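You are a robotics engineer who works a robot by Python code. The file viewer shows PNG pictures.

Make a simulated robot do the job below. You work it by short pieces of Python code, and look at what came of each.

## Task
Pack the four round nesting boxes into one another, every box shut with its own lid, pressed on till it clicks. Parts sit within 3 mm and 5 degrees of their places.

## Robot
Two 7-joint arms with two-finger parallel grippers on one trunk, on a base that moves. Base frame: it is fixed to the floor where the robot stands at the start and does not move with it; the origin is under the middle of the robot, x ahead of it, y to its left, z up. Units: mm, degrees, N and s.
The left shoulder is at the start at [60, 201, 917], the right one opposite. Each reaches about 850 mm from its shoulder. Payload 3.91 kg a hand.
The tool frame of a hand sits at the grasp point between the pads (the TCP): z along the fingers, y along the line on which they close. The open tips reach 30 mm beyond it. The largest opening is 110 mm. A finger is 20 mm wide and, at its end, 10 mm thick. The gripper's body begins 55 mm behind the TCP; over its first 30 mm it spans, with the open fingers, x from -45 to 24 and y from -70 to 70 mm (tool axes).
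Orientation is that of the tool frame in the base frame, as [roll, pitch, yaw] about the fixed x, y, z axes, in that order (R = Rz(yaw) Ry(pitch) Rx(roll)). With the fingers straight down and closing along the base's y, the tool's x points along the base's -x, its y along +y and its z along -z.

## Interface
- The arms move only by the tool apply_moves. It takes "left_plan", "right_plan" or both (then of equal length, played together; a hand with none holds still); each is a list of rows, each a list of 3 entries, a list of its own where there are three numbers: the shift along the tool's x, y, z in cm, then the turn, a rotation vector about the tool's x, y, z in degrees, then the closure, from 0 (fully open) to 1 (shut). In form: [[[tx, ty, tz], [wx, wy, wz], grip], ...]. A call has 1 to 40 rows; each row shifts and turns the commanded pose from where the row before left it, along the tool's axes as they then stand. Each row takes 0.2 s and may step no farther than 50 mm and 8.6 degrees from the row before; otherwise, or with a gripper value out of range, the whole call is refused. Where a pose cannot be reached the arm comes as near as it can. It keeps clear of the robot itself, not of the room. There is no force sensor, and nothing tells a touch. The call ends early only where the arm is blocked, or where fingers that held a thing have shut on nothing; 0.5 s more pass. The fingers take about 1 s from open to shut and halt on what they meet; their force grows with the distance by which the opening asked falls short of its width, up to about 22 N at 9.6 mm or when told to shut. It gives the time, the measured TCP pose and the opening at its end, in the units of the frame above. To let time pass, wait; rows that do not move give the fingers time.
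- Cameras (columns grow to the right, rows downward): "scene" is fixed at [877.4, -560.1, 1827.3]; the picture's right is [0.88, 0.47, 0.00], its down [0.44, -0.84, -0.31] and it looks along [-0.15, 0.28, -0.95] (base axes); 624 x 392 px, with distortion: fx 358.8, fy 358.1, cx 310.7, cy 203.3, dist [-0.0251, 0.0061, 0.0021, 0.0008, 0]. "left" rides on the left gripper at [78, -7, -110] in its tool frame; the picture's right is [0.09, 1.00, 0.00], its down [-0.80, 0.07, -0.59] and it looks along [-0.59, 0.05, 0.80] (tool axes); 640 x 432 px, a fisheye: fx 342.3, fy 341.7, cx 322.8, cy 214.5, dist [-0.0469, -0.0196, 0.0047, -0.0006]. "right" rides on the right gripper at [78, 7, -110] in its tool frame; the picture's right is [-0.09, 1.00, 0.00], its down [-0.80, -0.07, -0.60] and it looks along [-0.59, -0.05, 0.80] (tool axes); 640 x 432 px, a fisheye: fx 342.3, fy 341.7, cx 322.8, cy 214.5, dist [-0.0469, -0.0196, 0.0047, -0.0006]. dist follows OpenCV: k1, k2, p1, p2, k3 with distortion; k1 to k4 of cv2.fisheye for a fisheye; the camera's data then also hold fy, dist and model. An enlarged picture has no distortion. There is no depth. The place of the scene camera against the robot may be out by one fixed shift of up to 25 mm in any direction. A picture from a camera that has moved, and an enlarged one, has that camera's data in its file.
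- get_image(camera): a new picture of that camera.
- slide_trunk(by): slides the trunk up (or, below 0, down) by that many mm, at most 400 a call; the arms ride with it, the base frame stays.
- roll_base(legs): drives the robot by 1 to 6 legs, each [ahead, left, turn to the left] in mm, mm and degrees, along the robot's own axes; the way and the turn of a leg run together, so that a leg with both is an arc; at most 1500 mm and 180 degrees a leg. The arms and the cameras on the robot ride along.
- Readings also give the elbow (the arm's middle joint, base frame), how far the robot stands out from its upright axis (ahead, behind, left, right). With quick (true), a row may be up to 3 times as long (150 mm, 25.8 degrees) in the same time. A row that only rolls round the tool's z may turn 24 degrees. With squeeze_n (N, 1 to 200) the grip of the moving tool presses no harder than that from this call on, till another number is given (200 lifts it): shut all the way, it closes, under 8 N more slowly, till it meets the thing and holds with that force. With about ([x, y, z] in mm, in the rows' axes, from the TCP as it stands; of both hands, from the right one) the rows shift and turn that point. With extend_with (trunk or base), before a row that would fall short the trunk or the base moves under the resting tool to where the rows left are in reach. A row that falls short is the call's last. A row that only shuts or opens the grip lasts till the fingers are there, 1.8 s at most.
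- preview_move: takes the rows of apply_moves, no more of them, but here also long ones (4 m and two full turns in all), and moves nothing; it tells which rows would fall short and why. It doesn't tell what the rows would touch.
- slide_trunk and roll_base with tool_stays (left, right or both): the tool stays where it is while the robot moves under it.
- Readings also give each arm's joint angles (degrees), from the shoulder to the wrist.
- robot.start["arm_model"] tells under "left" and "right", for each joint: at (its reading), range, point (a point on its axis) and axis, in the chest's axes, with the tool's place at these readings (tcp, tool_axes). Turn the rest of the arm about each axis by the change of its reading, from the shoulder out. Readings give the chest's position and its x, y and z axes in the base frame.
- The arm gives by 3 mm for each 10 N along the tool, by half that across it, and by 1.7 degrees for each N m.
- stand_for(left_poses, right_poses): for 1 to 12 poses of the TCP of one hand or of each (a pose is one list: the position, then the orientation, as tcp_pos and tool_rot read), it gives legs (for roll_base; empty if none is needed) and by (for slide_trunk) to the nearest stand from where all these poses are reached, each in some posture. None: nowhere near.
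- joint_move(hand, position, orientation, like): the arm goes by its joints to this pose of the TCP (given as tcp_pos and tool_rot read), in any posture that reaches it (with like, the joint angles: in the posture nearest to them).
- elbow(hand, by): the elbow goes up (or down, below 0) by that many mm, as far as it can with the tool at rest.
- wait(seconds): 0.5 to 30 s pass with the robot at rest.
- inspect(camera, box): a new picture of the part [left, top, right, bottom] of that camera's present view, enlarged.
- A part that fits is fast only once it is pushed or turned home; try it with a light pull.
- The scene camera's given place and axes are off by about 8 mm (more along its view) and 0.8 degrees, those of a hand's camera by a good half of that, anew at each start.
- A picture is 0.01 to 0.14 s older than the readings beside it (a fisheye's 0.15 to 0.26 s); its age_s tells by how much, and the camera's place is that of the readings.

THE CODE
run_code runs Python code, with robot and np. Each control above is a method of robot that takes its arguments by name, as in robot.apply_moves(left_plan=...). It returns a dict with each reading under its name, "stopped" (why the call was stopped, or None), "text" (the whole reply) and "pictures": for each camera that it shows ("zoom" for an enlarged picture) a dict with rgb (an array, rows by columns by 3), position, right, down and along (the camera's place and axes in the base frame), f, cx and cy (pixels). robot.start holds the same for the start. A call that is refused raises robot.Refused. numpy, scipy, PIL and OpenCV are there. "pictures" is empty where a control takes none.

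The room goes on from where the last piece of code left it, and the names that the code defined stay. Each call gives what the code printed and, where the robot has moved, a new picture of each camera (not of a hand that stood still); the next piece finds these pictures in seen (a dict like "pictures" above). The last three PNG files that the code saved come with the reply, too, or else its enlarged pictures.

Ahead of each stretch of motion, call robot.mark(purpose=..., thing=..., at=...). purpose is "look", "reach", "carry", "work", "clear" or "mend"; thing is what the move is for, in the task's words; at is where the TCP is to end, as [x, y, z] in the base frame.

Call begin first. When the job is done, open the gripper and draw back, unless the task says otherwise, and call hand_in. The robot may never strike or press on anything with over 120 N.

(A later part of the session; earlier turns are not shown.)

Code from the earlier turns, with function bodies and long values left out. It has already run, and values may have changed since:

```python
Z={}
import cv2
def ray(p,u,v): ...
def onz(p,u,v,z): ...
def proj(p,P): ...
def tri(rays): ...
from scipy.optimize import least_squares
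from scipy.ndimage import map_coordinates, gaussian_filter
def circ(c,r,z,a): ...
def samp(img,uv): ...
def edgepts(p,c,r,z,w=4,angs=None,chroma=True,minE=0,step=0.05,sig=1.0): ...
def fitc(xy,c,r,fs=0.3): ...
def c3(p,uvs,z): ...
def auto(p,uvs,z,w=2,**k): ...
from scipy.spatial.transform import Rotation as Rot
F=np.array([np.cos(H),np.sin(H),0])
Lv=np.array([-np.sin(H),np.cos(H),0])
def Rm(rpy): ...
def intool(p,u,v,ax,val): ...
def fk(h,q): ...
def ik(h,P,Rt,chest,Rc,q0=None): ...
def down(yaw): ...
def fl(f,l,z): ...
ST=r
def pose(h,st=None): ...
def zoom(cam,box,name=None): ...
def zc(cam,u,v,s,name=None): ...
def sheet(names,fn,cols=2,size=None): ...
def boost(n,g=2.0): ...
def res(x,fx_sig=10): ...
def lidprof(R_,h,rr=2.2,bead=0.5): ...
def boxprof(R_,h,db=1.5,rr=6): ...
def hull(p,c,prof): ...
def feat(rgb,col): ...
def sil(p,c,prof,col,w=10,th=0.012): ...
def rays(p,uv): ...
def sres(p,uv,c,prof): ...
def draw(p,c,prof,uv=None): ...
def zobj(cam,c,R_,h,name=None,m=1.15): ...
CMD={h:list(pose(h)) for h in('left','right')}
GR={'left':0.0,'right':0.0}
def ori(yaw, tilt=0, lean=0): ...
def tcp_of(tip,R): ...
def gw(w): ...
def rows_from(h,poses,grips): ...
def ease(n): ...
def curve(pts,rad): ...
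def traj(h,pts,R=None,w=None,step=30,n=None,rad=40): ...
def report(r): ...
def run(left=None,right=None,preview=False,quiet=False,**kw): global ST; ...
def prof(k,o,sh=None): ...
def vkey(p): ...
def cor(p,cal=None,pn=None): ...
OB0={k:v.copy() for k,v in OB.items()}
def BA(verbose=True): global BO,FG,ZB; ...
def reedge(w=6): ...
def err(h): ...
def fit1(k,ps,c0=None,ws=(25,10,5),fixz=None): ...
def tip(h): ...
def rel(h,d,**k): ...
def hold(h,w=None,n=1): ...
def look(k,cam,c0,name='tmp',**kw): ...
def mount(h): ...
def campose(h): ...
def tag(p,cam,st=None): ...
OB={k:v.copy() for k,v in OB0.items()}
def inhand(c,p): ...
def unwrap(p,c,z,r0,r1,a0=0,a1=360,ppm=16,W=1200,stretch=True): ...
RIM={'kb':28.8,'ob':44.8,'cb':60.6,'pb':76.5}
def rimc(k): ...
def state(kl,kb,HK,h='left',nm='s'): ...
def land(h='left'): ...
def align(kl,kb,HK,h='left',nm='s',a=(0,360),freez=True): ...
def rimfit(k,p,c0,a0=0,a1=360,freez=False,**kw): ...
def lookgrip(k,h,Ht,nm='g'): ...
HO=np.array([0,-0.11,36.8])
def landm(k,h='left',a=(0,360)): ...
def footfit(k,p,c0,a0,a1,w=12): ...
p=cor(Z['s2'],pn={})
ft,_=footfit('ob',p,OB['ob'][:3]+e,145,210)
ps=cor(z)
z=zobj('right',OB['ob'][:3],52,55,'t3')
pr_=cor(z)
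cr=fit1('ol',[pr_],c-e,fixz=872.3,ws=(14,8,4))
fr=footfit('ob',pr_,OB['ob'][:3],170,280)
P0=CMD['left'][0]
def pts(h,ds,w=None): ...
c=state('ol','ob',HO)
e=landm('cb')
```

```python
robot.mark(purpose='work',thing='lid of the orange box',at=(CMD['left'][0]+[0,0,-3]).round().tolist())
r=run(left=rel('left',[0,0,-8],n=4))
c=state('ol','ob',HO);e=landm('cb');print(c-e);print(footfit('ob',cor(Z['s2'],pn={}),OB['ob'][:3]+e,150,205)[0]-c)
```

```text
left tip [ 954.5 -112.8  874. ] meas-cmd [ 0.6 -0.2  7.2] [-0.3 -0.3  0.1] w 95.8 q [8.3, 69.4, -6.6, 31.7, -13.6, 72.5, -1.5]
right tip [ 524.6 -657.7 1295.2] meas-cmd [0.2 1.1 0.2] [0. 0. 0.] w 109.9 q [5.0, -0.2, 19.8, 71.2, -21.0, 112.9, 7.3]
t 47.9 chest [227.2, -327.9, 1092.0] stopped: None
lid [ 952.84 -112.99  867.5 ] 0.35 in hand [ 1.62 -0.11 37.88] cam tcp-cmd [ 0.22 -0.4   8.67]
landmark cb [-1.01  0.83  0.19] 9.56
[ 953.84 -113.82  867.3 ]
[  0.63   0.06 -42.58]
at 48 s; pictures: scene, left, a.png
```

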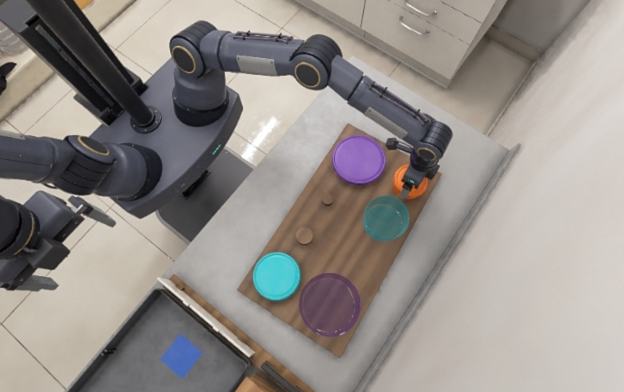

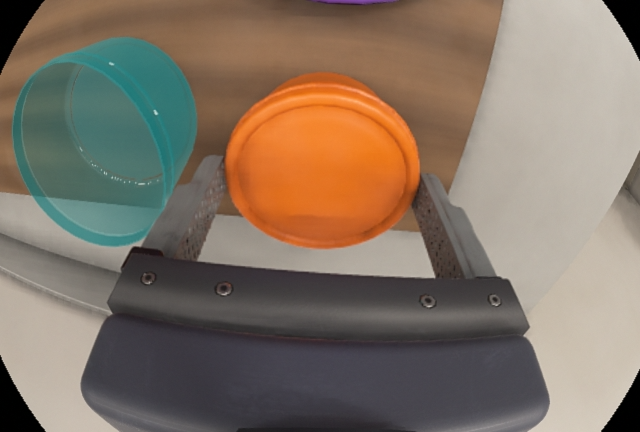

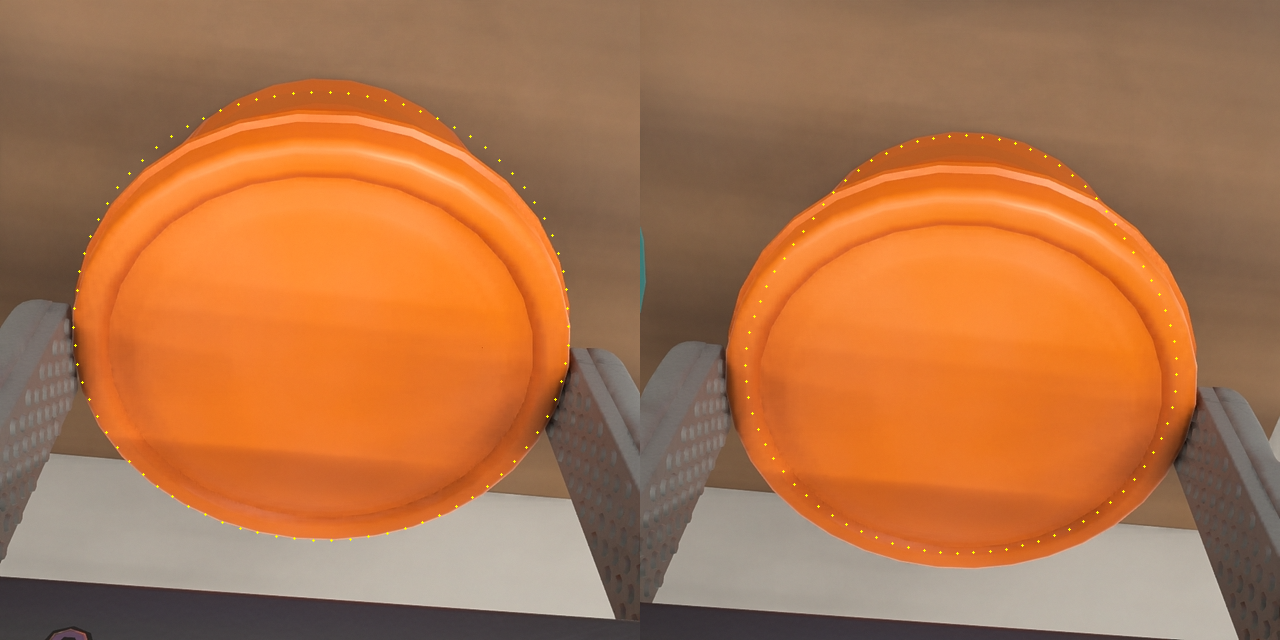

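```python
def tilted(p,c,rv):
    Rt=Rot.from_rotvec(np.radians([rv[0],rv[1],0])).as_matrix().T;q=dict(p)
    q['position']=c+Rt@(p['position']-c)
    for k in('right','down','along'): q[k]=Rt@p[k]
    return q
def lidedges(k,p,c,rv,w):
    q=tilted(p,c,rv);R_=OB[k][3];img=gaussian_filter(p['rgb'].astype(float),(1,1,0));out=[]
    def scan(r0,z0,angs,mode):
        res=[]
        for a in np.radians(angs):
            rs=np.arange(r0-w,r0+w,0.04);uv=proj(q,np.stack([c[0]+rs*np.cos(a),c[1]+rs*np.sin(a),np.full_like(rs,c[2]+z0)],1))
            if uv.min()<2 or uv[:,0].max()>img.shape[1]-3 or uv[:,1].max()>img.shape[0]-3: continue
            g=gaussian_filter(np.gradient(samp(img,uv).sum(1)),3)*mode;i=g.argmax()
            if 2<i<len(rs)-3: res.append(uv[i])
        return np.array(res).reshape(-1,2)
    an=np.degrees(np.arctan2(*(p['position']-c)[1::-1]))
    return [scan(R_+LF[0],LF[1],np.arange(0,360,3),-1),scan(R_+LF[2],LF[3],an+np.arange(-40,41,2),1),sil(q,c,prof(k,OB[k]),k[0],w*p['f']/np.linalg.norm(p['position']-c))]
LF=np.array([-5.6,8.3,0,2.0])
def lidres(k,p,E,c,rv,lf=None):
    lf=LF if lf is None else lf;q=tilted(p,c,rv);R_=OB[k][3]
    return np.concatenate([sres(q,e,c,pr) for e,pr in zip(E,[np.array([[R_+lf[0],lf[1]]]),np.array([[R_+lf[2],lf[3]]]),prof(k,OB[k])]) if len(e)])
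data=[]
for k in('kl','ol','cl'):
    for n in(k+'_1l',k+'_2l',k+'_3l'):
        if n in('cl_2l','cl_3l'): continue
        p=cor(Z[n]);cc=fit1(k,[p],OB0[k][:3],fixz=OB0[k][2],ws=(8,4))[0];data.append((k,p,lidedges(k,p,cc,[0,0],1.2),cc))
s=least_squares(lambda lf:np.concatenate([lidres(k,p,E,cc,[0,0],lf) for k,p,E,cc in data]),LF,loss='cauchy',f_scale=.2);LF=s.x;print(LF,np.median(abs(s.fun)))
def fit5(k,ps,c0,rv0=(0,0),ws=(2,1,0.6)):
    x=np.r_[c0,rv0].astype(float)
    for w in ws:
        Es=[lidedges(k,p,x[:3],x[3:],w) for p in ps]
        s=least_squares(lambda x:np.concatenate([lidres(k,p,E,x[:3],x[3:]) for p,E in zip(ps,Es)]),x,loss='cauchy',f_scale=.2);x=s.x
    return x,round(float(np.median(abs(s.fun))),3)
p=cor(Z['s1'],pn={});x,m=fit5('ol',[p],p['T']+p['R']@HO,(0,3.5));print(x,m,inhand(x[:3],p),x[:3]-e)
pg=cor(Z['g'],pn={});xg,m=fit5('ol',[pg],pg['T']+pg['R']@HO);print(xg,m,inhand(xg[:3],pg))
sheet([draw(tilted(p,x[:3],x[3:]),x[:3],prof('ol',OB['ol']))],'a.png',1)
```

```text
[-6.58  8.18  0.13  2.72] 0.07701152614382067
[ 954.04 -113.04  868.57    0.63    4.17] 0.11 [ 0.36 -0.1  36.88] [ 955.05 -113.87  868.38]
[ 759.05 -393.45  836.38    0.12    0.08] 0.074 [-0.08 -0.13 36.88]
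at 48 s; pictures: a.png
```

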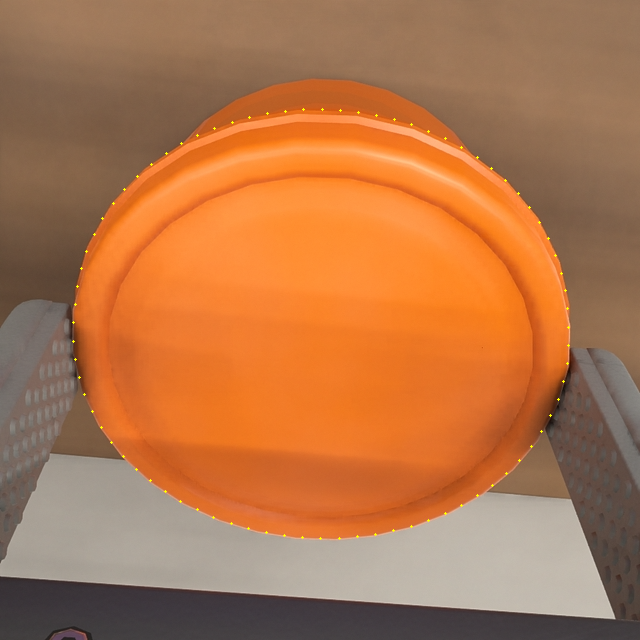

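```python
z=zobj('scene',rimc('ob'),52,0,'t2');ps=cor(z);q=tilted(ps,x[:3]-e,x[3:]);print('scene lid',fit1('ol',[q],x[:3]-e,fixz=868.4,ws=(8,4)),footfit('ob',ps,OB['ob'][:3],215,300))
robot.mark(purpose='mend',thing='lid of the orange box',at=(CMD['left'][0]+[-1.5,0,7]).round().tolist())
r=run(left=pts('left',[[0,0,4],[0,0,8.5],[-0.7,0.1,9],[-1.6,0.2,9]]))
def st5(kl,kb,Hh,rv=(0,0),lm='cb',h='left'):
    T,R=campose(h);c0=T+R@Hh;p=cor(zobj(h,c0,OB[kl][3],10,'s1'),pn={});x,m=fit5(kl,[p],c0,rv);e=landm(lm,h)
    print('lid',x[:3]-e,'tilt',x[3:],m,'in hand',inhand(x[:3],p),'foot-lid',footfit(kb,p,OB[kb][:3]+e,150,205)[0]-x[:3])
    ps=cor(zobj('scene',rimc(kb),OB[kl][3]+4,0,'t2'));q=tilted(ps,x[:3]-e,x[3:]);print('scene lid',fit1(kl,[q],x[:3]-e,fixz=x[2]-e[2],ws=(8,4))[0],'foot',footfit(kb,ps,OB[kb][:3],215,300)[0])
    sheet([draw(tilted(p,x[:3],x[3:]),x[:3],prof(kl,OB[kl])),'t2'],'a.png');return x,e
x,e=st5('ol','ob',HO,(0.6,4))
```

```text
scene lid (array([ 954.52, -113.14,  868.4 ]), 0.08, [96]) (array([ 954.78, -113.29,  824.73]), 36)
left tip [ 951.3 -111.6  877. ] meas-cmd [-0.9  0.7  1.3] [-0.1  0.   0.2] w 95.8 q [8.1, 68.4, -6.7, 33.3, -13.7, 72.0, -1.4]
right tip [ 525.1 -657.3 1295.5] meas-cmd [0.7 1.5 0.5] [0. 0. 0.] w 109.9 q [5.0, -0.3, 19.8, 71.2, -20.9, 113.0, 7.3]
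t 49.0 chest [227.7, -328.5, 1091.8] stopped: None
landmark cb [-1.06  1.47  1.12] 9.62
lid [ 953.65 -113.68  869.08] tilt [0.58 4.  ] 0.091 in hand [ 0.36 -0.11 36.85] foot-lid [ -0.52  -0.2  -44.35]
scene lid [ 952.4  -111.92  869.08] foot [ 952.46 -112.08  824.73]
at 49 s; pictures: scene, a.png
```

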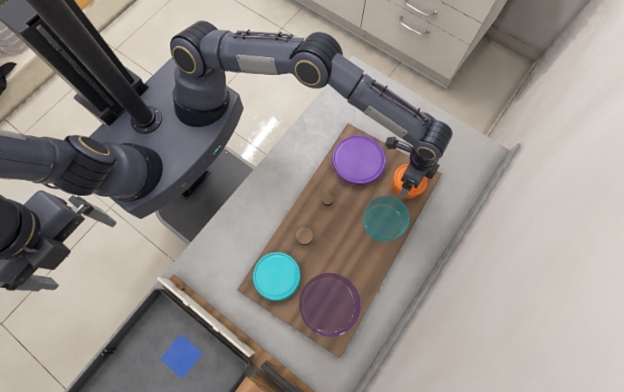

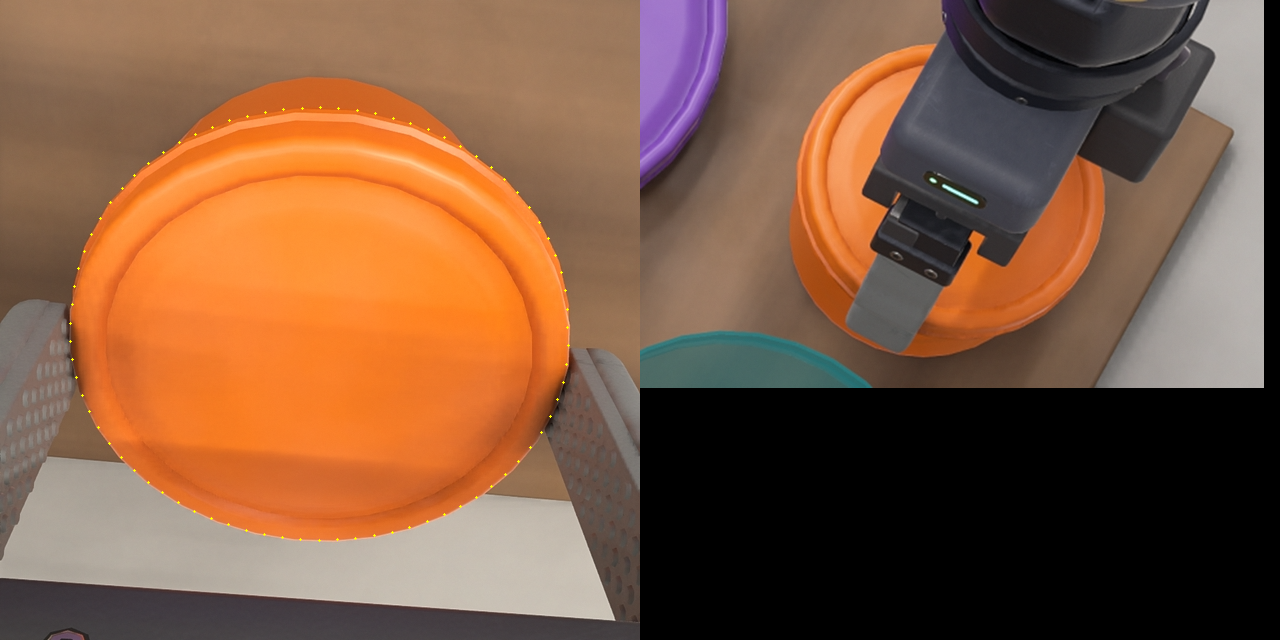

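```python
def about(h,pt,seq,w=None):
    P0,R_=CMD[h];out=[]
    for d,rv in seq:
        Q=Rot.from_rotvec(np.radians(rv)).as_matrix();out.append((pt+Q@(P0-pt)+np.array(d,float),Q@R_))
    return out,[GR[h] if w is None else gw(w)]*len(out)
pc=CMD['left'][0]+CMD['left'][1]@HO;rv=-np.array([0.5,4.0,0])
seq=[([0,0,1.5],rv*0),([-0.6,0,1.5],rv*0.1)]+[([-0.6-1.4*t,0,1.5-2*t],rv*(0.1+0.9*t)) for t in np.linspace(.2,1,5)]
r=run(left=about('left',pc,seq))
x,e=st5('ol','ob',HO,(0,1))
```

```text
left tip [ 948.1 -111.8  876.6] meas-cmd [-1.5  0.4  1.4] [-0.  0. -0.] w 95.8 q [7.7, 63.5, -6.9, 43.7, -14.1, 62.5, -0.2]
right tip [ 525.1 -657.4 1295.4] meas-cmd [0.7 1.4 0.4] [0. 0. 0.] w 109.9 q [5.0, -0.3, 19.8, 71.2, -20.9, 113.0, 7.3]
t 50.8 chest [227.5, -328.5, 1091.9] stopped: None
landmark cb [-0.49  2.81  1.49] 8.63
lid [ 950.78 -114.45  869.04] tilt [ 0.29 -0.05] 0.098 in hand [ 0.34 -0.11 36.84] foot-lid [  0.84  -0.23 -44.31]
scene lid [ 949.81 -112.22  869.04] foot [ 950.91 -112.42  824.73]
at 51 s; pictures: scene, left, a.png
```

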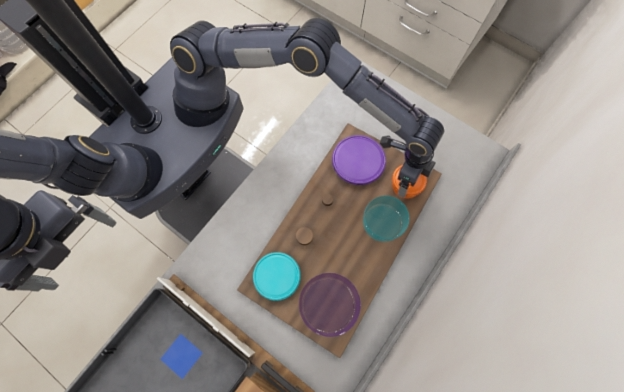

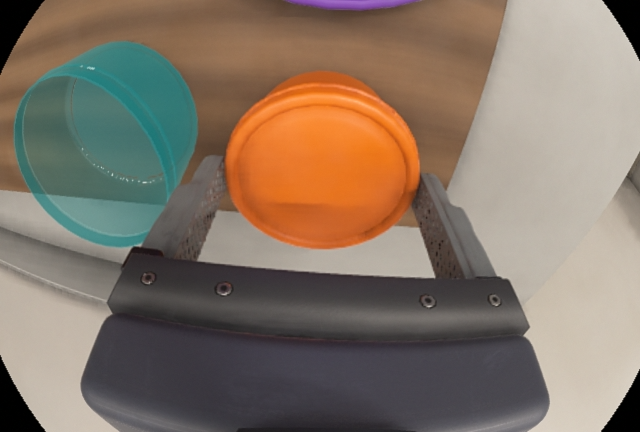

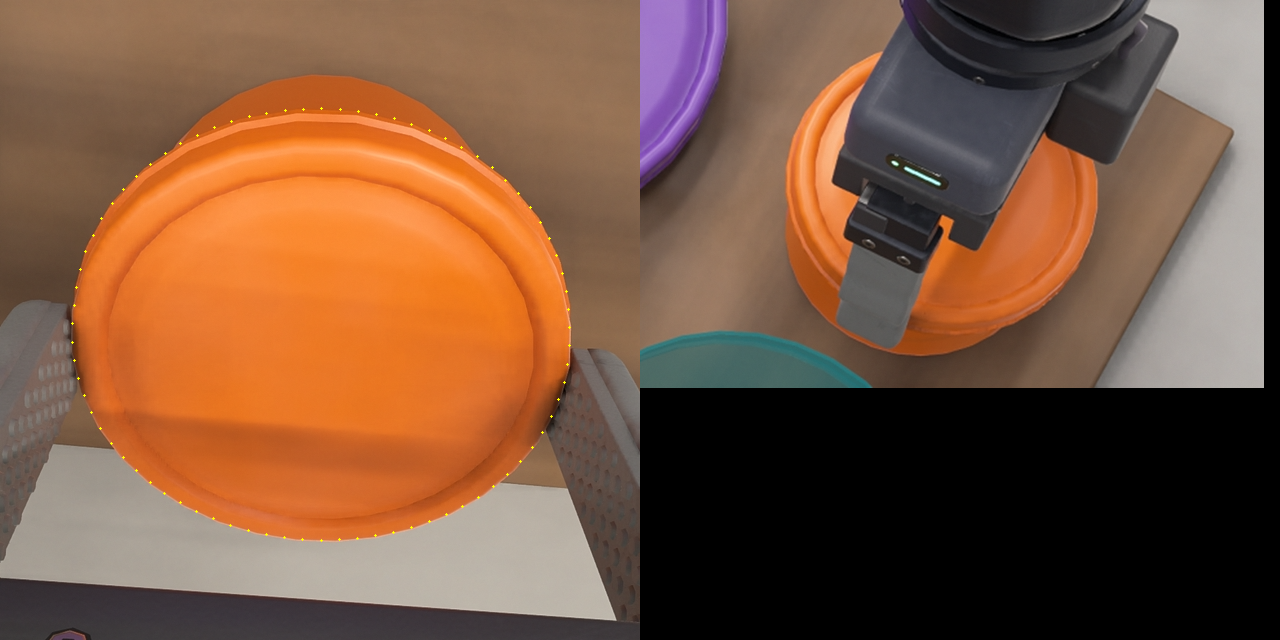

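```python
OB['ob'][:2]=[950.8,-112.4];HO=np.array([0.35,-0.11,36.85])
robot.mark(purpose='work',thing='lid of the orange box',at=(CMD['left'][0]+[0,0,-3]).round().tolist())
r=run(left=rel('left',[0.4,0,-13],n=5))
x,e=st5('ol','ob',HO,(0,0));Z['o_pressed']=Z['s1']
```

```text
left tip [ 950.2 -112.1  872.2] meas-cmd [-0.   0.2 10. ] [-0.1 -0.3  0.1] w 95.8 q [8.0, 64.2, -6.8, 43.3, -14.0, 62.0, -0.4]
right tip [ 524.4 -657.9 1295.1] meas-cmd [0.  0.9 0.1] [0. 0. 0.] w 109.9 q [5.0, -0.1, 19.8, 71.2, -21.0, 112.9, 7.3]
t 51.9 chest [224.4, -328.0, 1092.6] stopped: None
landmark cb [-0.06  0.94 -0.93] 8.85
lid [ 951.34 -114.1   865.95] tilt [ 0.08 -0.28] 0.103 in hand [ 0.34 -0.1  36.88] foot-lid [ -0.79  -0.01 -41.22]
scene lid [ 950.31 -113.37  865.95] foot [ 950.37 -113.42  824.73]
at 52 s; pictures: scene, left, a.png
```

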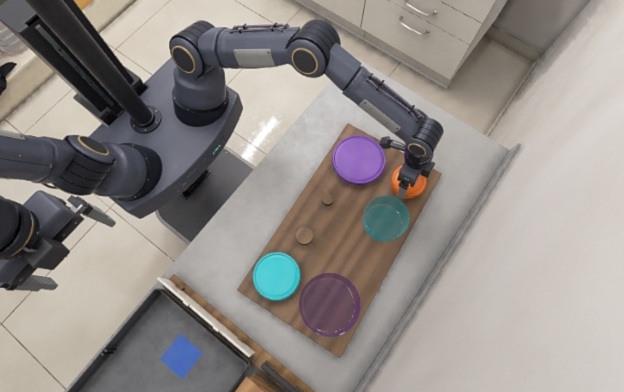

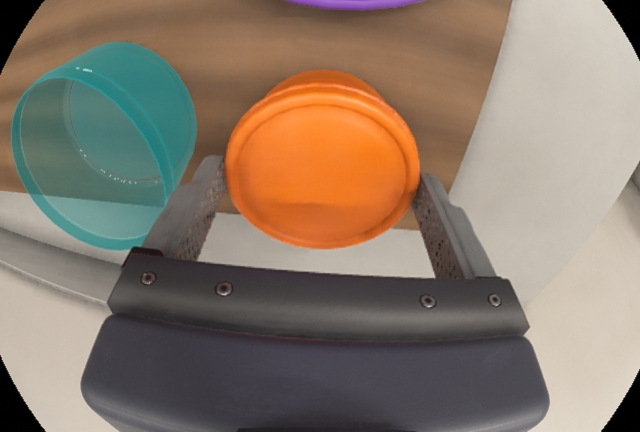

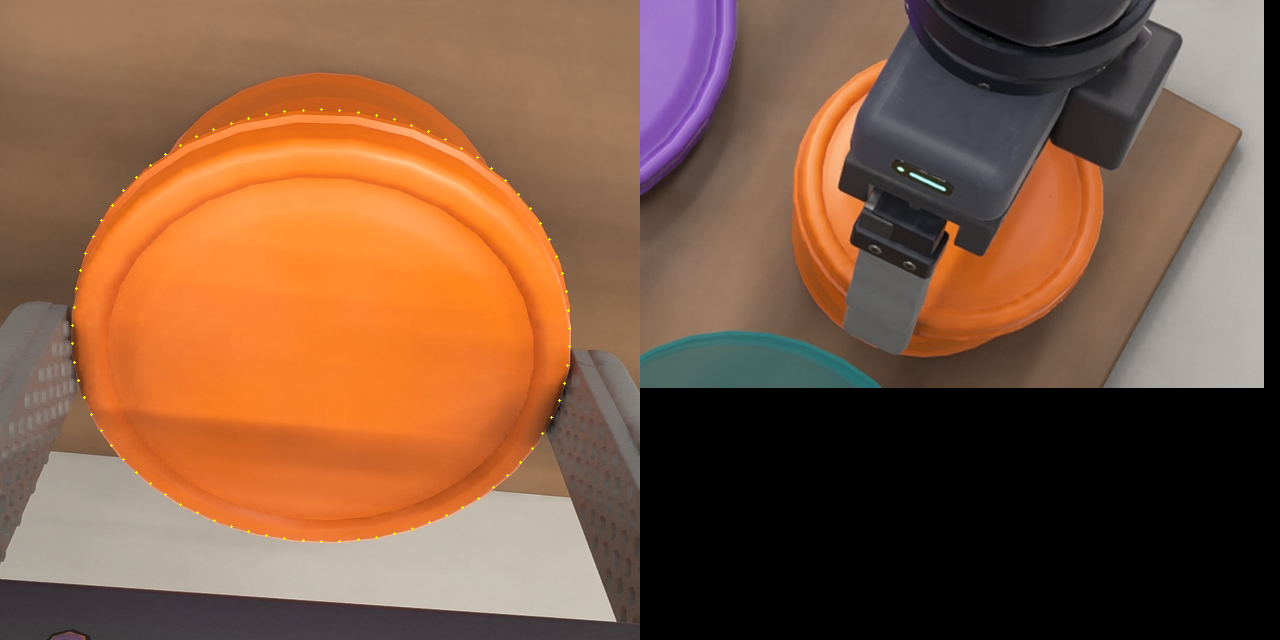

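```python
r=run(left=rel('left',[0,0,17],n=4))
x,e=st5('ol','ob',HO,(0,0));zobj('right',OB['ob'][:3],52,60,'t3');sheet(['o_pressed','s1','t3'],'a.png',3)
```

```text
left tip [ 950.5 -112.5  878.8] meas-cmd [ 0.4 -0.2 -0.4] [-0.  -0.2 -0. ] w 95.8 q [7.7, 63.4, -6.9, 43.3, -14.1, 63.1, -0.4]
right tip [ 524.  -657.6 1295. ] meas-cmd [-0.4  1.2  0. ] [0. 0. 0.] w 109.9 q [5.0, -0.3, 19.8, 71.2, -20.9, 113.0, 7.3]
t 53.2 chest [228.0, -326.6, 1092.5] stopped: None
landmark cb [-0.08  0.26  1.76] 9.13
lid [ 950.88 -113.22  872.01] tilt [0.28 0.06] 0.102 in hand [ 0.4  -0.1  36.78] foot-lid [  1.6    0.29 -47.29]
scene lid [ 950.58 -112.1   872.01] foot [ 950.98 -109.47  824.73]
at 53 s; pictures: scene, left, a.png
```

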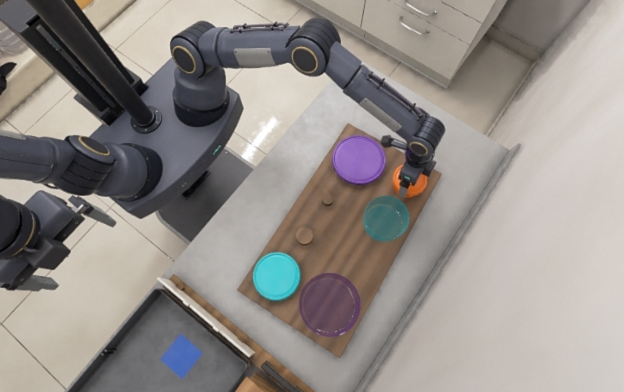

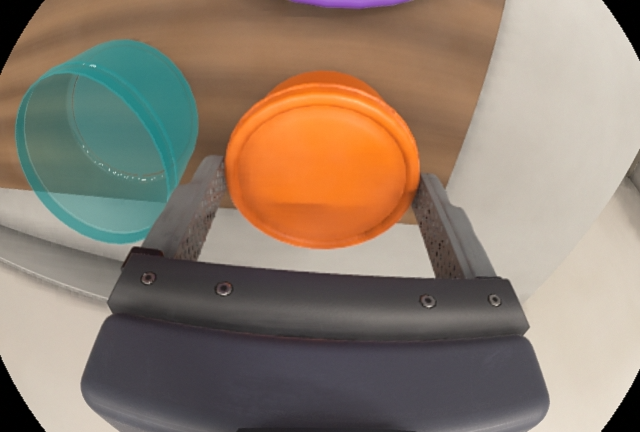

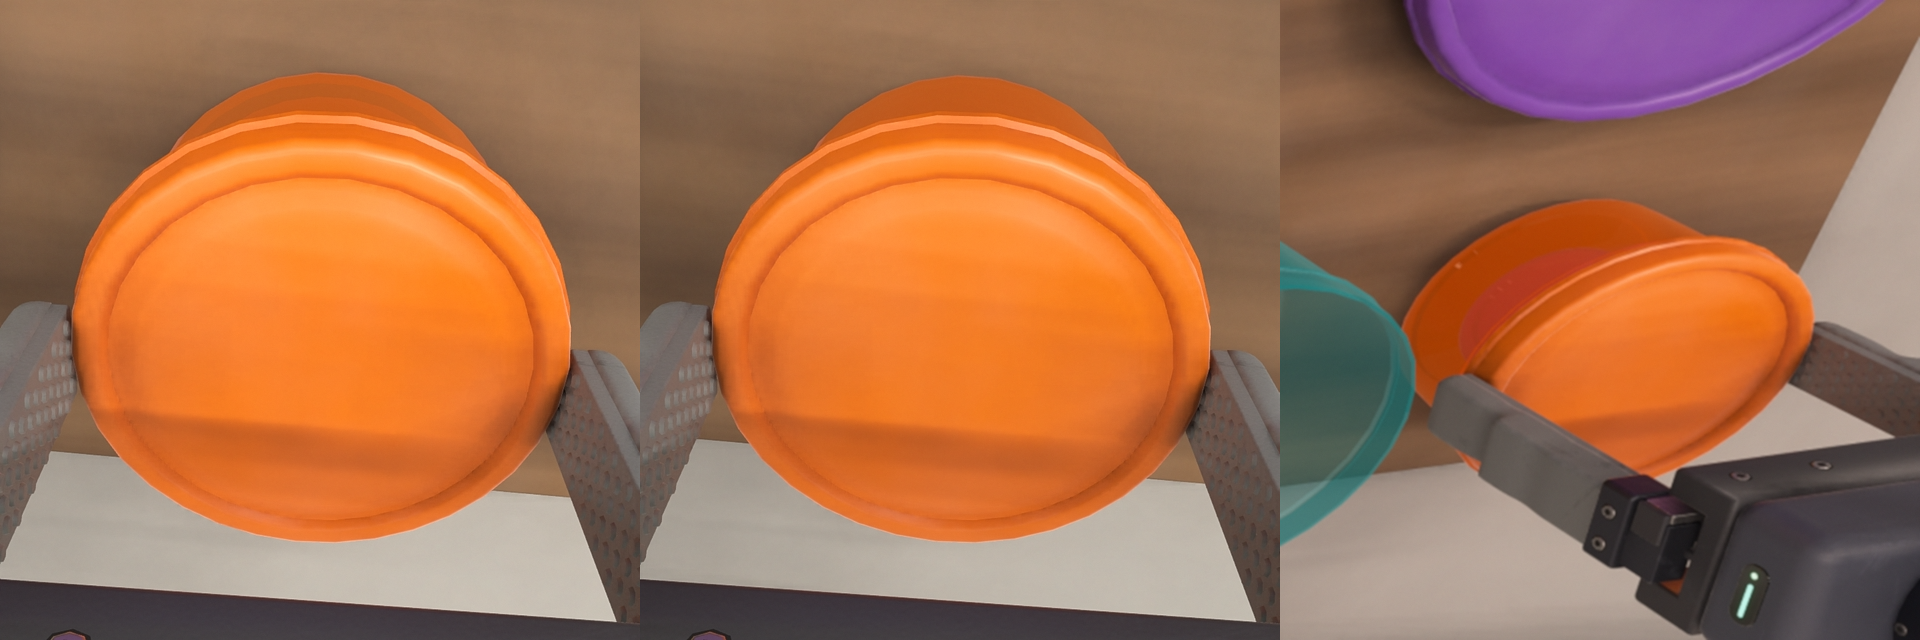

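```python
R_=Rm([0,0,-6])@CMD['left'][1]
g=rimc('cb')-R_@HO
robot.mark(purpose='carry',thing='orange box, shut',at=(g+[0,0,-3]).round().tolist())
P0=CMD['left'][0];zt=g[2]+62
t=traj('left',[[P0[0],P0[1],zt],[g[0],g[1],zt],g+[0,0,5]],R_,step=15,rad=22)
run(left=t,preview=True)
r=run(left=t)
def align5(kl,kb,Hh,h='left',a=(0,360)):
    T,R=campose(h);c0=T+R@Hh;p1=cor(zobj(h,c0,OB[kl][3],10,'s1'),pn={});x,m=fit5(kl,[p1],c0);c=x[:3];print('lid',x,m,'in hand',inhand(c,p1))
    p=cor(zobj(h,rimc(kb),RIM[kb],0,'s2',m=1.05),pn={});b,sc=rimfit(kb,p,rimc(kb),*a,freez=True);print('rim',b,sc,'rim-lid',b-c)
    sheet([draw(tilted(p1,c,x[3:]),c,prof(kl,OB[kl])),drawrim(p,kb,b)],'a.png');return c,b
def drawrim(p,kb,b):
    im2=p['rgb'].copy()
    for u in proj(p,circ(b,RIM[kb]-.6,b[2],np.radians(np.arange(0,360,6.)))): cv2.circle(im2,(int(round(u[0])),int(round(u[1]))),1,(255,255,0),-1)
    return im2
c,b=align5('ol','cb',HO)
```

```text
every row is in reach
left tip [ 938.3 -247.4  901.2] meas-cmd [0.8 1.1 0.6] [0.  0.2 0.1] w 95.8 q [-4.9, 65.6, -6.7, 43.7, -15.2, 65.2, 6.9]
right tip [ 523.9 -658.1 1294.7] meas-cmd [-0.5  0.7 -0.3] [0. 0. 0.] w 109.9 q [5.0, -0.3, 19.8, 71.2, -20.9, 113.0, 7.3]
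t 57.3 chest [227.9, -326.9, 1092.6] stopped: None
lid [ 939.2  -247.53  895.76    0.21    0.33] 0.108 in hand [ 0.4 -0.1 36.7]
rim [ 938.15 -247.69  890.07] 8.18 rim-lid [-1.04 -0.15 -5.69]
at 57 s; pictures: scene, left, a.png
```

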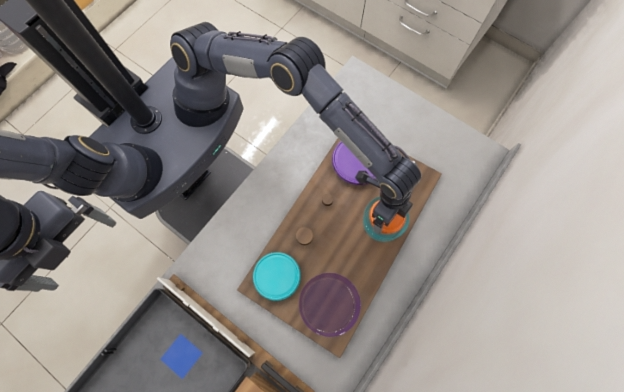

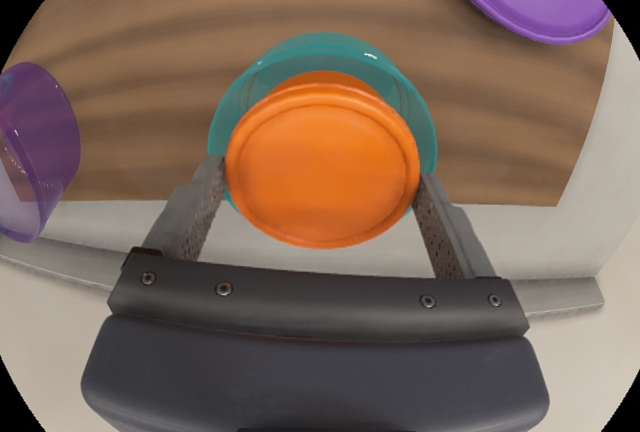

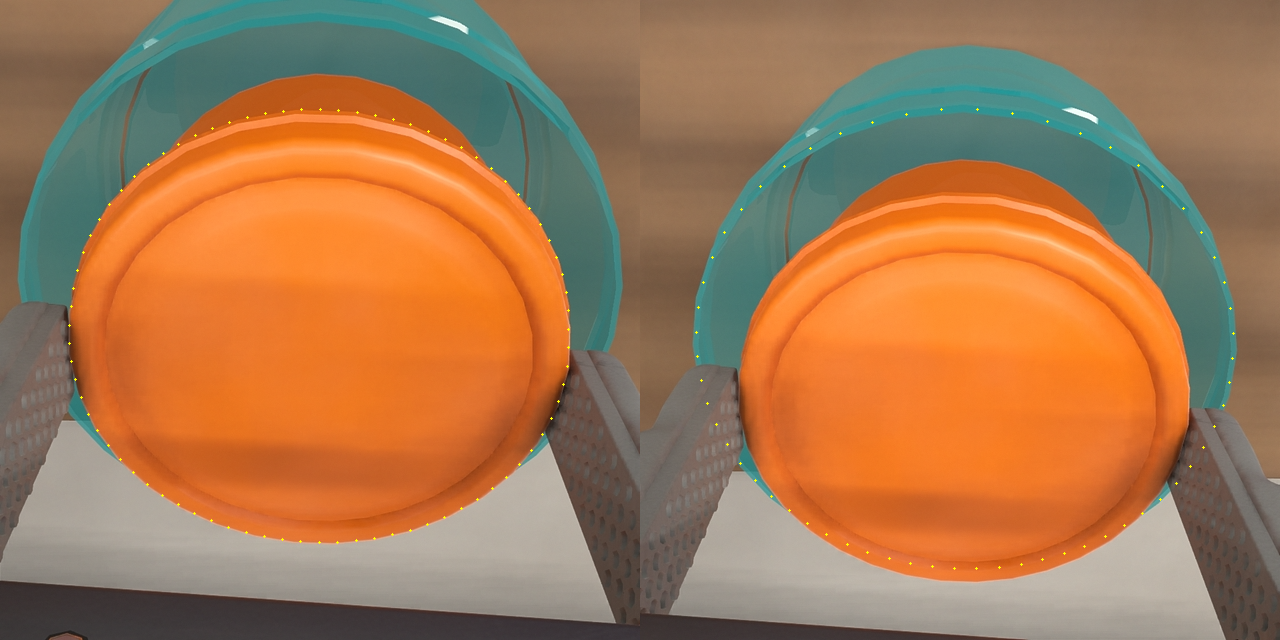

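```python
r=run(left=rel('left',[-0.7,0.1,-8.4],n=4))
c,b=align5('ol','cb',HO)
```

```text
left tip [ 936.5 -248.1  893.6] meas-cmd [-0.3  0.3  1.4] [0.  0.2 0.1] w 95.8 q [-4.8, 65.9, -6.8, 44.5, -15.2, 64.1, 7.1]
right tip [ 523.9 -658.1 1294.7] meas-cmd [-0.5  0.7 -0.3] [0. 0. 0.] w 109.9 q [5.0, -0.3, 19.8, 71.2, -20.9, 113.0, 7.3]
t 58.5 chest [227.9, -326.9, 1092.6] stopped: None
lid [ 937.42 -249.67  887.47    0.31    0.16] 0.114 in hand [ 0.38 -0.11 36.64]
rim [ 937.74 -248.99  889.33] 9.31 rim-lid [0.32 0.68 1.86]
at 59 s; pictures: scene, left, a.png
```

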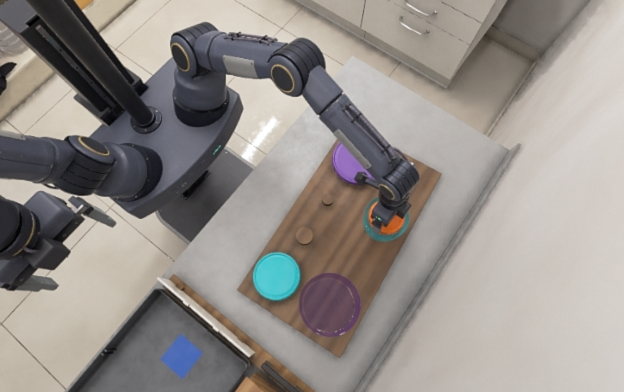

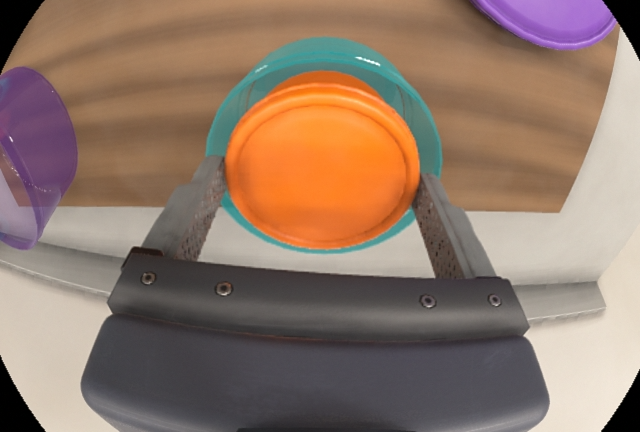

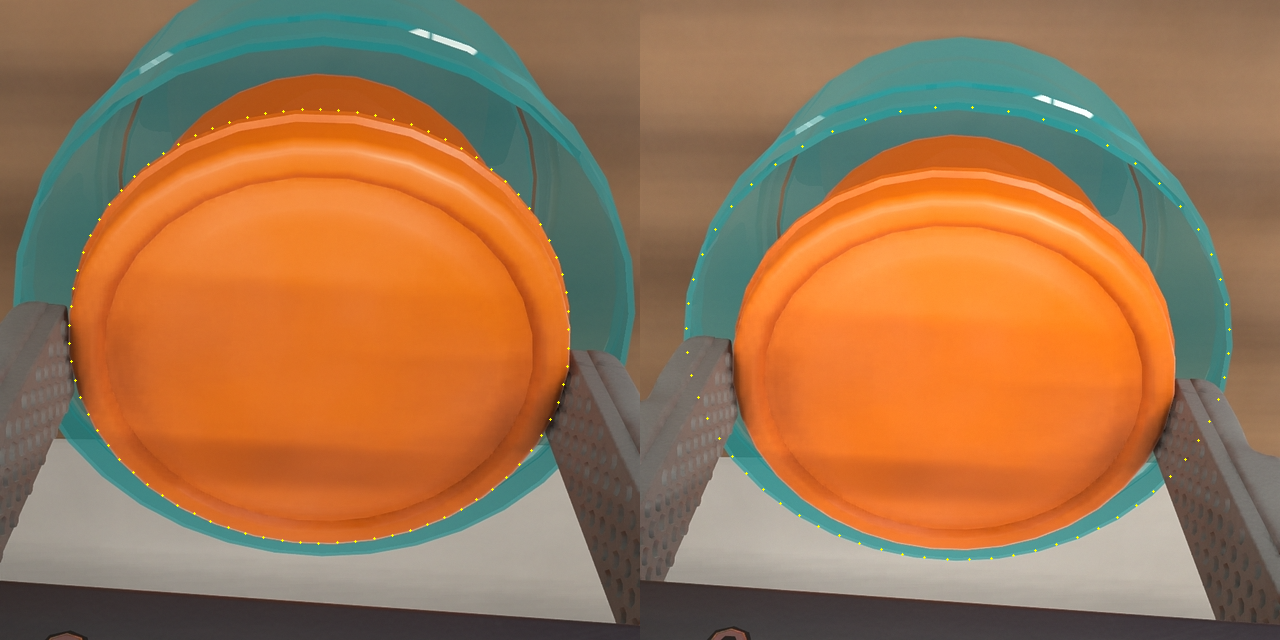

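```python
robot.mark(purpose='clear',thing='orange box, shut',at=CMD['left'][0].round().tolist())
t=rel('left',[0.1,0.4,-0.6],n=1)
t=(t[0]*2,t[1]+[gw(104)])
r=run(left=t)
c,b=align5('ol','cb',HO+CMD['left'][1].T@[0,0,-16.7])
```

```text
left tip [ 937.1 -248.8  893.1] meas-cmd [ 0.  -0.9  1.5] [ 0.3 -0.2  0.2] w 103.7 q [-5.0, 65.8, -7.0, 45.1, -15.5, 63.3, 7.3]
right tip [ 523.9 -658.1 1294.7] meas-cmd [-0.5  0.7 -0.3] [0. 0. 0.] w 109.9 q [5.0, -0.3, 19.8, 71.2, -20.9, 113.0, 7.3]
t 59.4 chest [227.9, -327.0, 1092.6] stopped: None
lid [ 938.94 -248.46  870.34   -0.11    0.06] 0.102 in hand [ 2.07  0.15 53.18]
rim [ 938.59 -248.35  889.76] 9.29 rim-lid [-0.35  0.11 19.42]
at 59 s; pictures: scene, left, a.png
```

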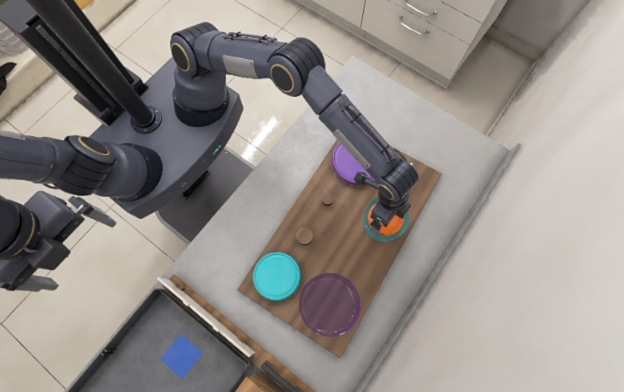

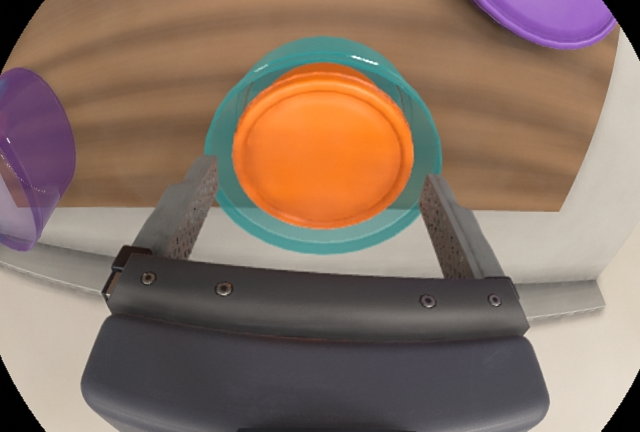

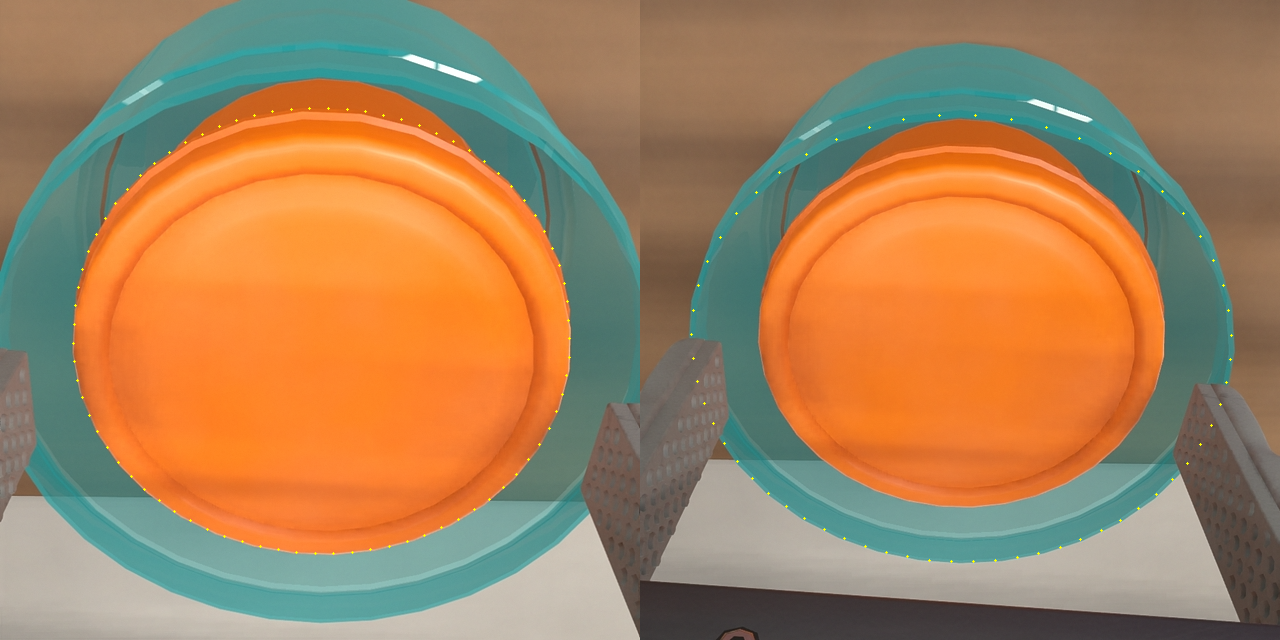

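```python
zoom('scene',[150,262,340,392],'ob_s');zoom('right',[270,90,400,270],'ob_r');zobj('right',OB['cb'][:3],62,64,'cb_r')
sheet(['ob_s','ob_r'],'a.png');sheet(['cb_r'],'b.png',1)
```

```text
at 59 s; pictures: a.png, b.png
```

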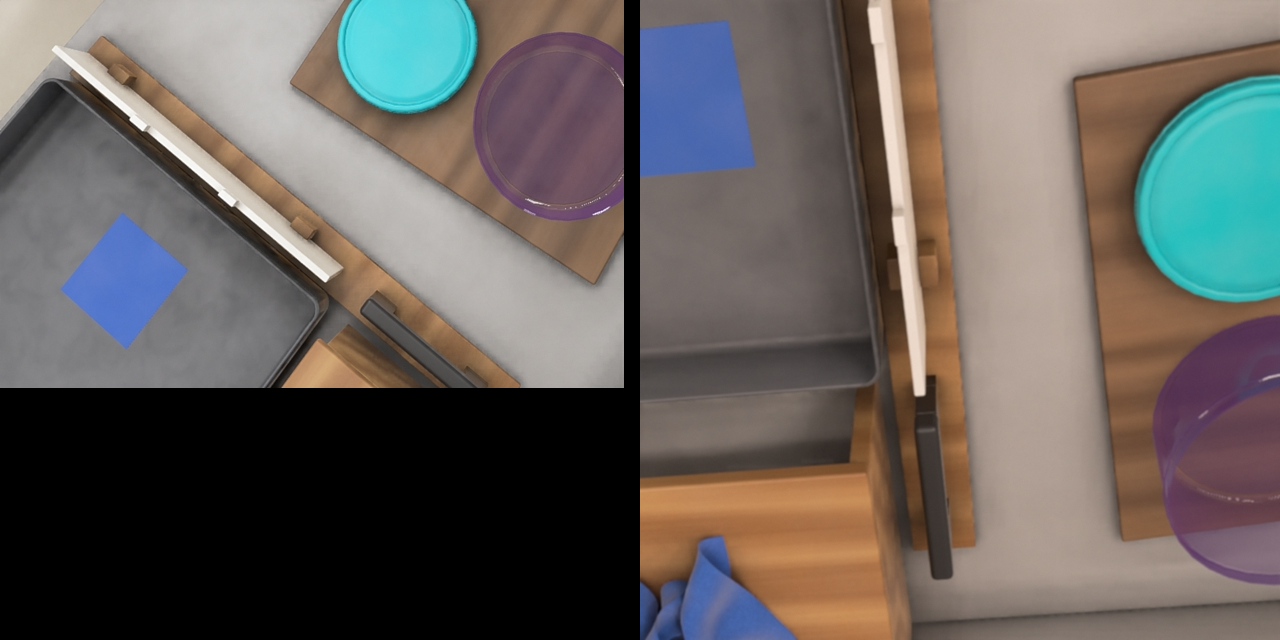

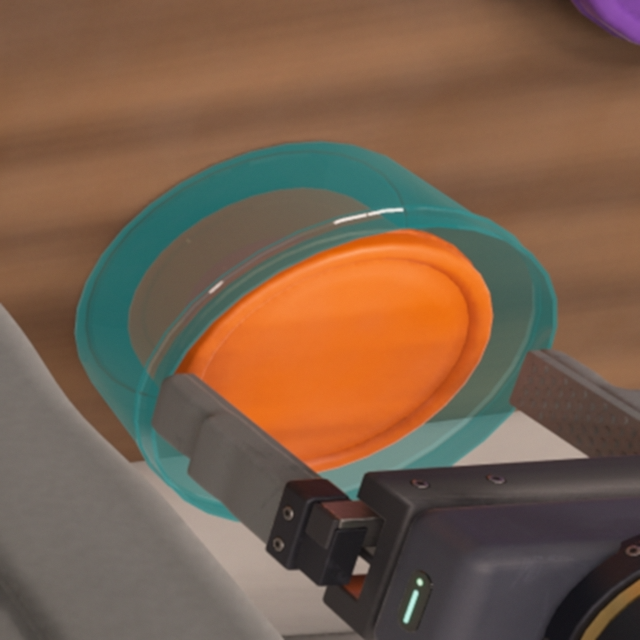

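```python
for n,a,b_ in [('sign far top',(335,274),(286,394)),('peg',(316,232),(298,285)),('handle',(372,301),(298,416)),('crate',(322,340),(227,471))]:
    P,e_=tri([ray(cor(Z['ob_s']),*a),ray(cor(Z['ob_r']),*b_)]);print(n,(P@F).round(),(P@Lv).round(),P[2].round(),e_)
TZ=32.0;FT=10.0
def two(C,Rl,psi=-8.8,tau=15,gap=0,depth=4.5,w=110,fwd=0):
    R_=ori(psi,tau);lat=R_[:,1];fw=np.cross(lat,[0,0,1]);s=Rl+FT+w/2+gap
    t=np.array(C,float)+[0,0,10.1-depth]+fw*fwd-R_[:,2]*TZ
    return {'left':(t+lat*s,R_),'right':(t-lat*s,R_)}
chest=np.array(ST['chest position']);Rc=np.array(ST['chest axes']).T
for n,C,Rl in [('cl',OB['cl'][:3],64),('cb',rimc('cb')-[0,0,15],64),('cb hi',rimc('cb')+[0,0,95],64),('pb hi',rimc('pb')+[0,0,80],64),('pb',rimc('pb'),64),('pl',OB['pl'][:3],80),('pb2',rimc('pb')-[0,0,15],80)]:
    g=two(C,Rl);print(n,[ik(h,*g[h],chest,Rc)[0] for h in g],[(g[h][0]@Lv).round() for h in g])
    run(left=([g['left']],[0]),right=([g['right']],[0]),preview=True)
```

```text
sign far top 896.0 -592.0 897.0 [0.8, 0.8]
peg 857.0 -583.0 844.0 [0.9, 0.9]
handle 932.0 -591.0 869.0 [2.5, 2.5]
crate 921.0 -627.0 932.0 [0.1, 0.1]
cl [array([-31.,  59., -14.,  89., -26.,  29.,  45.]), array([  9.,  44.,   3.,  98., -47.,  27.,  30.])] [np.float64(-278.0), np.float64(-536.0)]
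every row is in reach
cb [array([  9.,  59.,  -2.,  53., -19.,  50.,  -3.]), array([-21.,  82.,   9.,  31., -37.,  64.,  35.])] [np.float64(27.0), np.float64(-231.0)]
every row is in reach
cb hi [array([  5.,  52.,  -4.,  48., -16.,  63.,  -4.]), array([-25.,  77.,  10.,  22., -35.,  78.,  30.])] [np.float64(27.0), np.float64(-231.0)]
every row is in reach
pb hi [array([-21.,  67.,  -6.,  37., -20.,  69.,  22.]), array([  3.,  55.,  14.,  48., -35.,  66.,  12.])] [np.float64(-253.0), np.float64(-511.0)]
every row is in reach
pb [array([-19.,  71.,  -6.,  43., -21.,  59.,  24.]), array([  6.,  60.,  12.,  53., -36.,  56.,  14.])] [np.float64(-253.0), np.float64(-511.0)]
every row is in reach
pl [array([ 31.,  41.,   2.,  87., -20.,  30., -18.]), array([-36.,  73.,   6.,  68., -43.,  48.,  67.])] [np.float64(158.0), np.float64(-132.0)]
every row is in reach
pb2 [array([-17.,  71.,  -6.,  45., -21.,  56.,  23.]), array([  8.,  61.,  12.,  53., -36.,  55.,  12.])] [np.float64(-237.0), np.float64(-527.0)]
every row is in reach
at 59 s; pictures: scene
```

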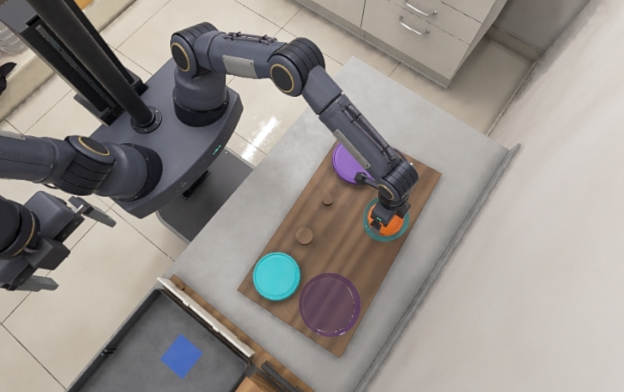

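```python
WW={'left':100,'right':60}
def two(C,Rl,psi=-8.8,tau=16,gap=0,depth=5.2,fwd=1.0):
    R_=ori(psi,tau);lat=R_[:,1];fw=np.cross(lat,[0,0,1])
    t=np.array(C,float)+[0,0,10.1-depth]+fw*fwd-R_[:,2]*TZ
    return {h:(t+sg*lat*(Rl+FT+WW[h]/2+gap),R_) for h,sg in(('left',1),('right',-1))}
G=two(OB['cl'][:3],64,gap=6)
robot.mark(purpose='reach',thing='lid of the cyan box',at=G['right'][0].round().tolist())
gl,Rg=G['left'];gr=G['right'][0];P0=CMD['left'][0];zt=P0[2]+45
tl=traj('left',[[P0[0],P0[1],zt],[gl[0],gl[1],zt],gl+[0,0,16]],Rg,w=WW['left'],n=17,rad=35);tl[1][:3]=[GR['left']]*3
tr=traj('right',[gr+[0,0,170],gr+[0,0,16]],Rg,w=WW['right'],n=17,rad=70)
run(left=tl,right=tr,preview=True)
r=run(left=tl,right=tr)
```

```text
every row is in reach
left tip [ 764.9 -398.5  861.3] meas-cmd [-1.1  0.1  0.5] [-0.1  0.  -0.1] w 99.7 q [-33.3, 56.6, -15.3, 90.6, -24.7, 29.2, 43.8]
right tip [ 728.3 -635.9  861.9] meas-cmd [-0.8 -0.3  1.2] [ 0.1  0.2 -0.1] w 59.7 q [5.9, 41.9, 3.5, 99.9, -47.4, 28.3, 33.9]
t 64.0 chest [228.5, -328.7, 1091.6] stopped: None
at 64 s; pictures: scene, right, left
```

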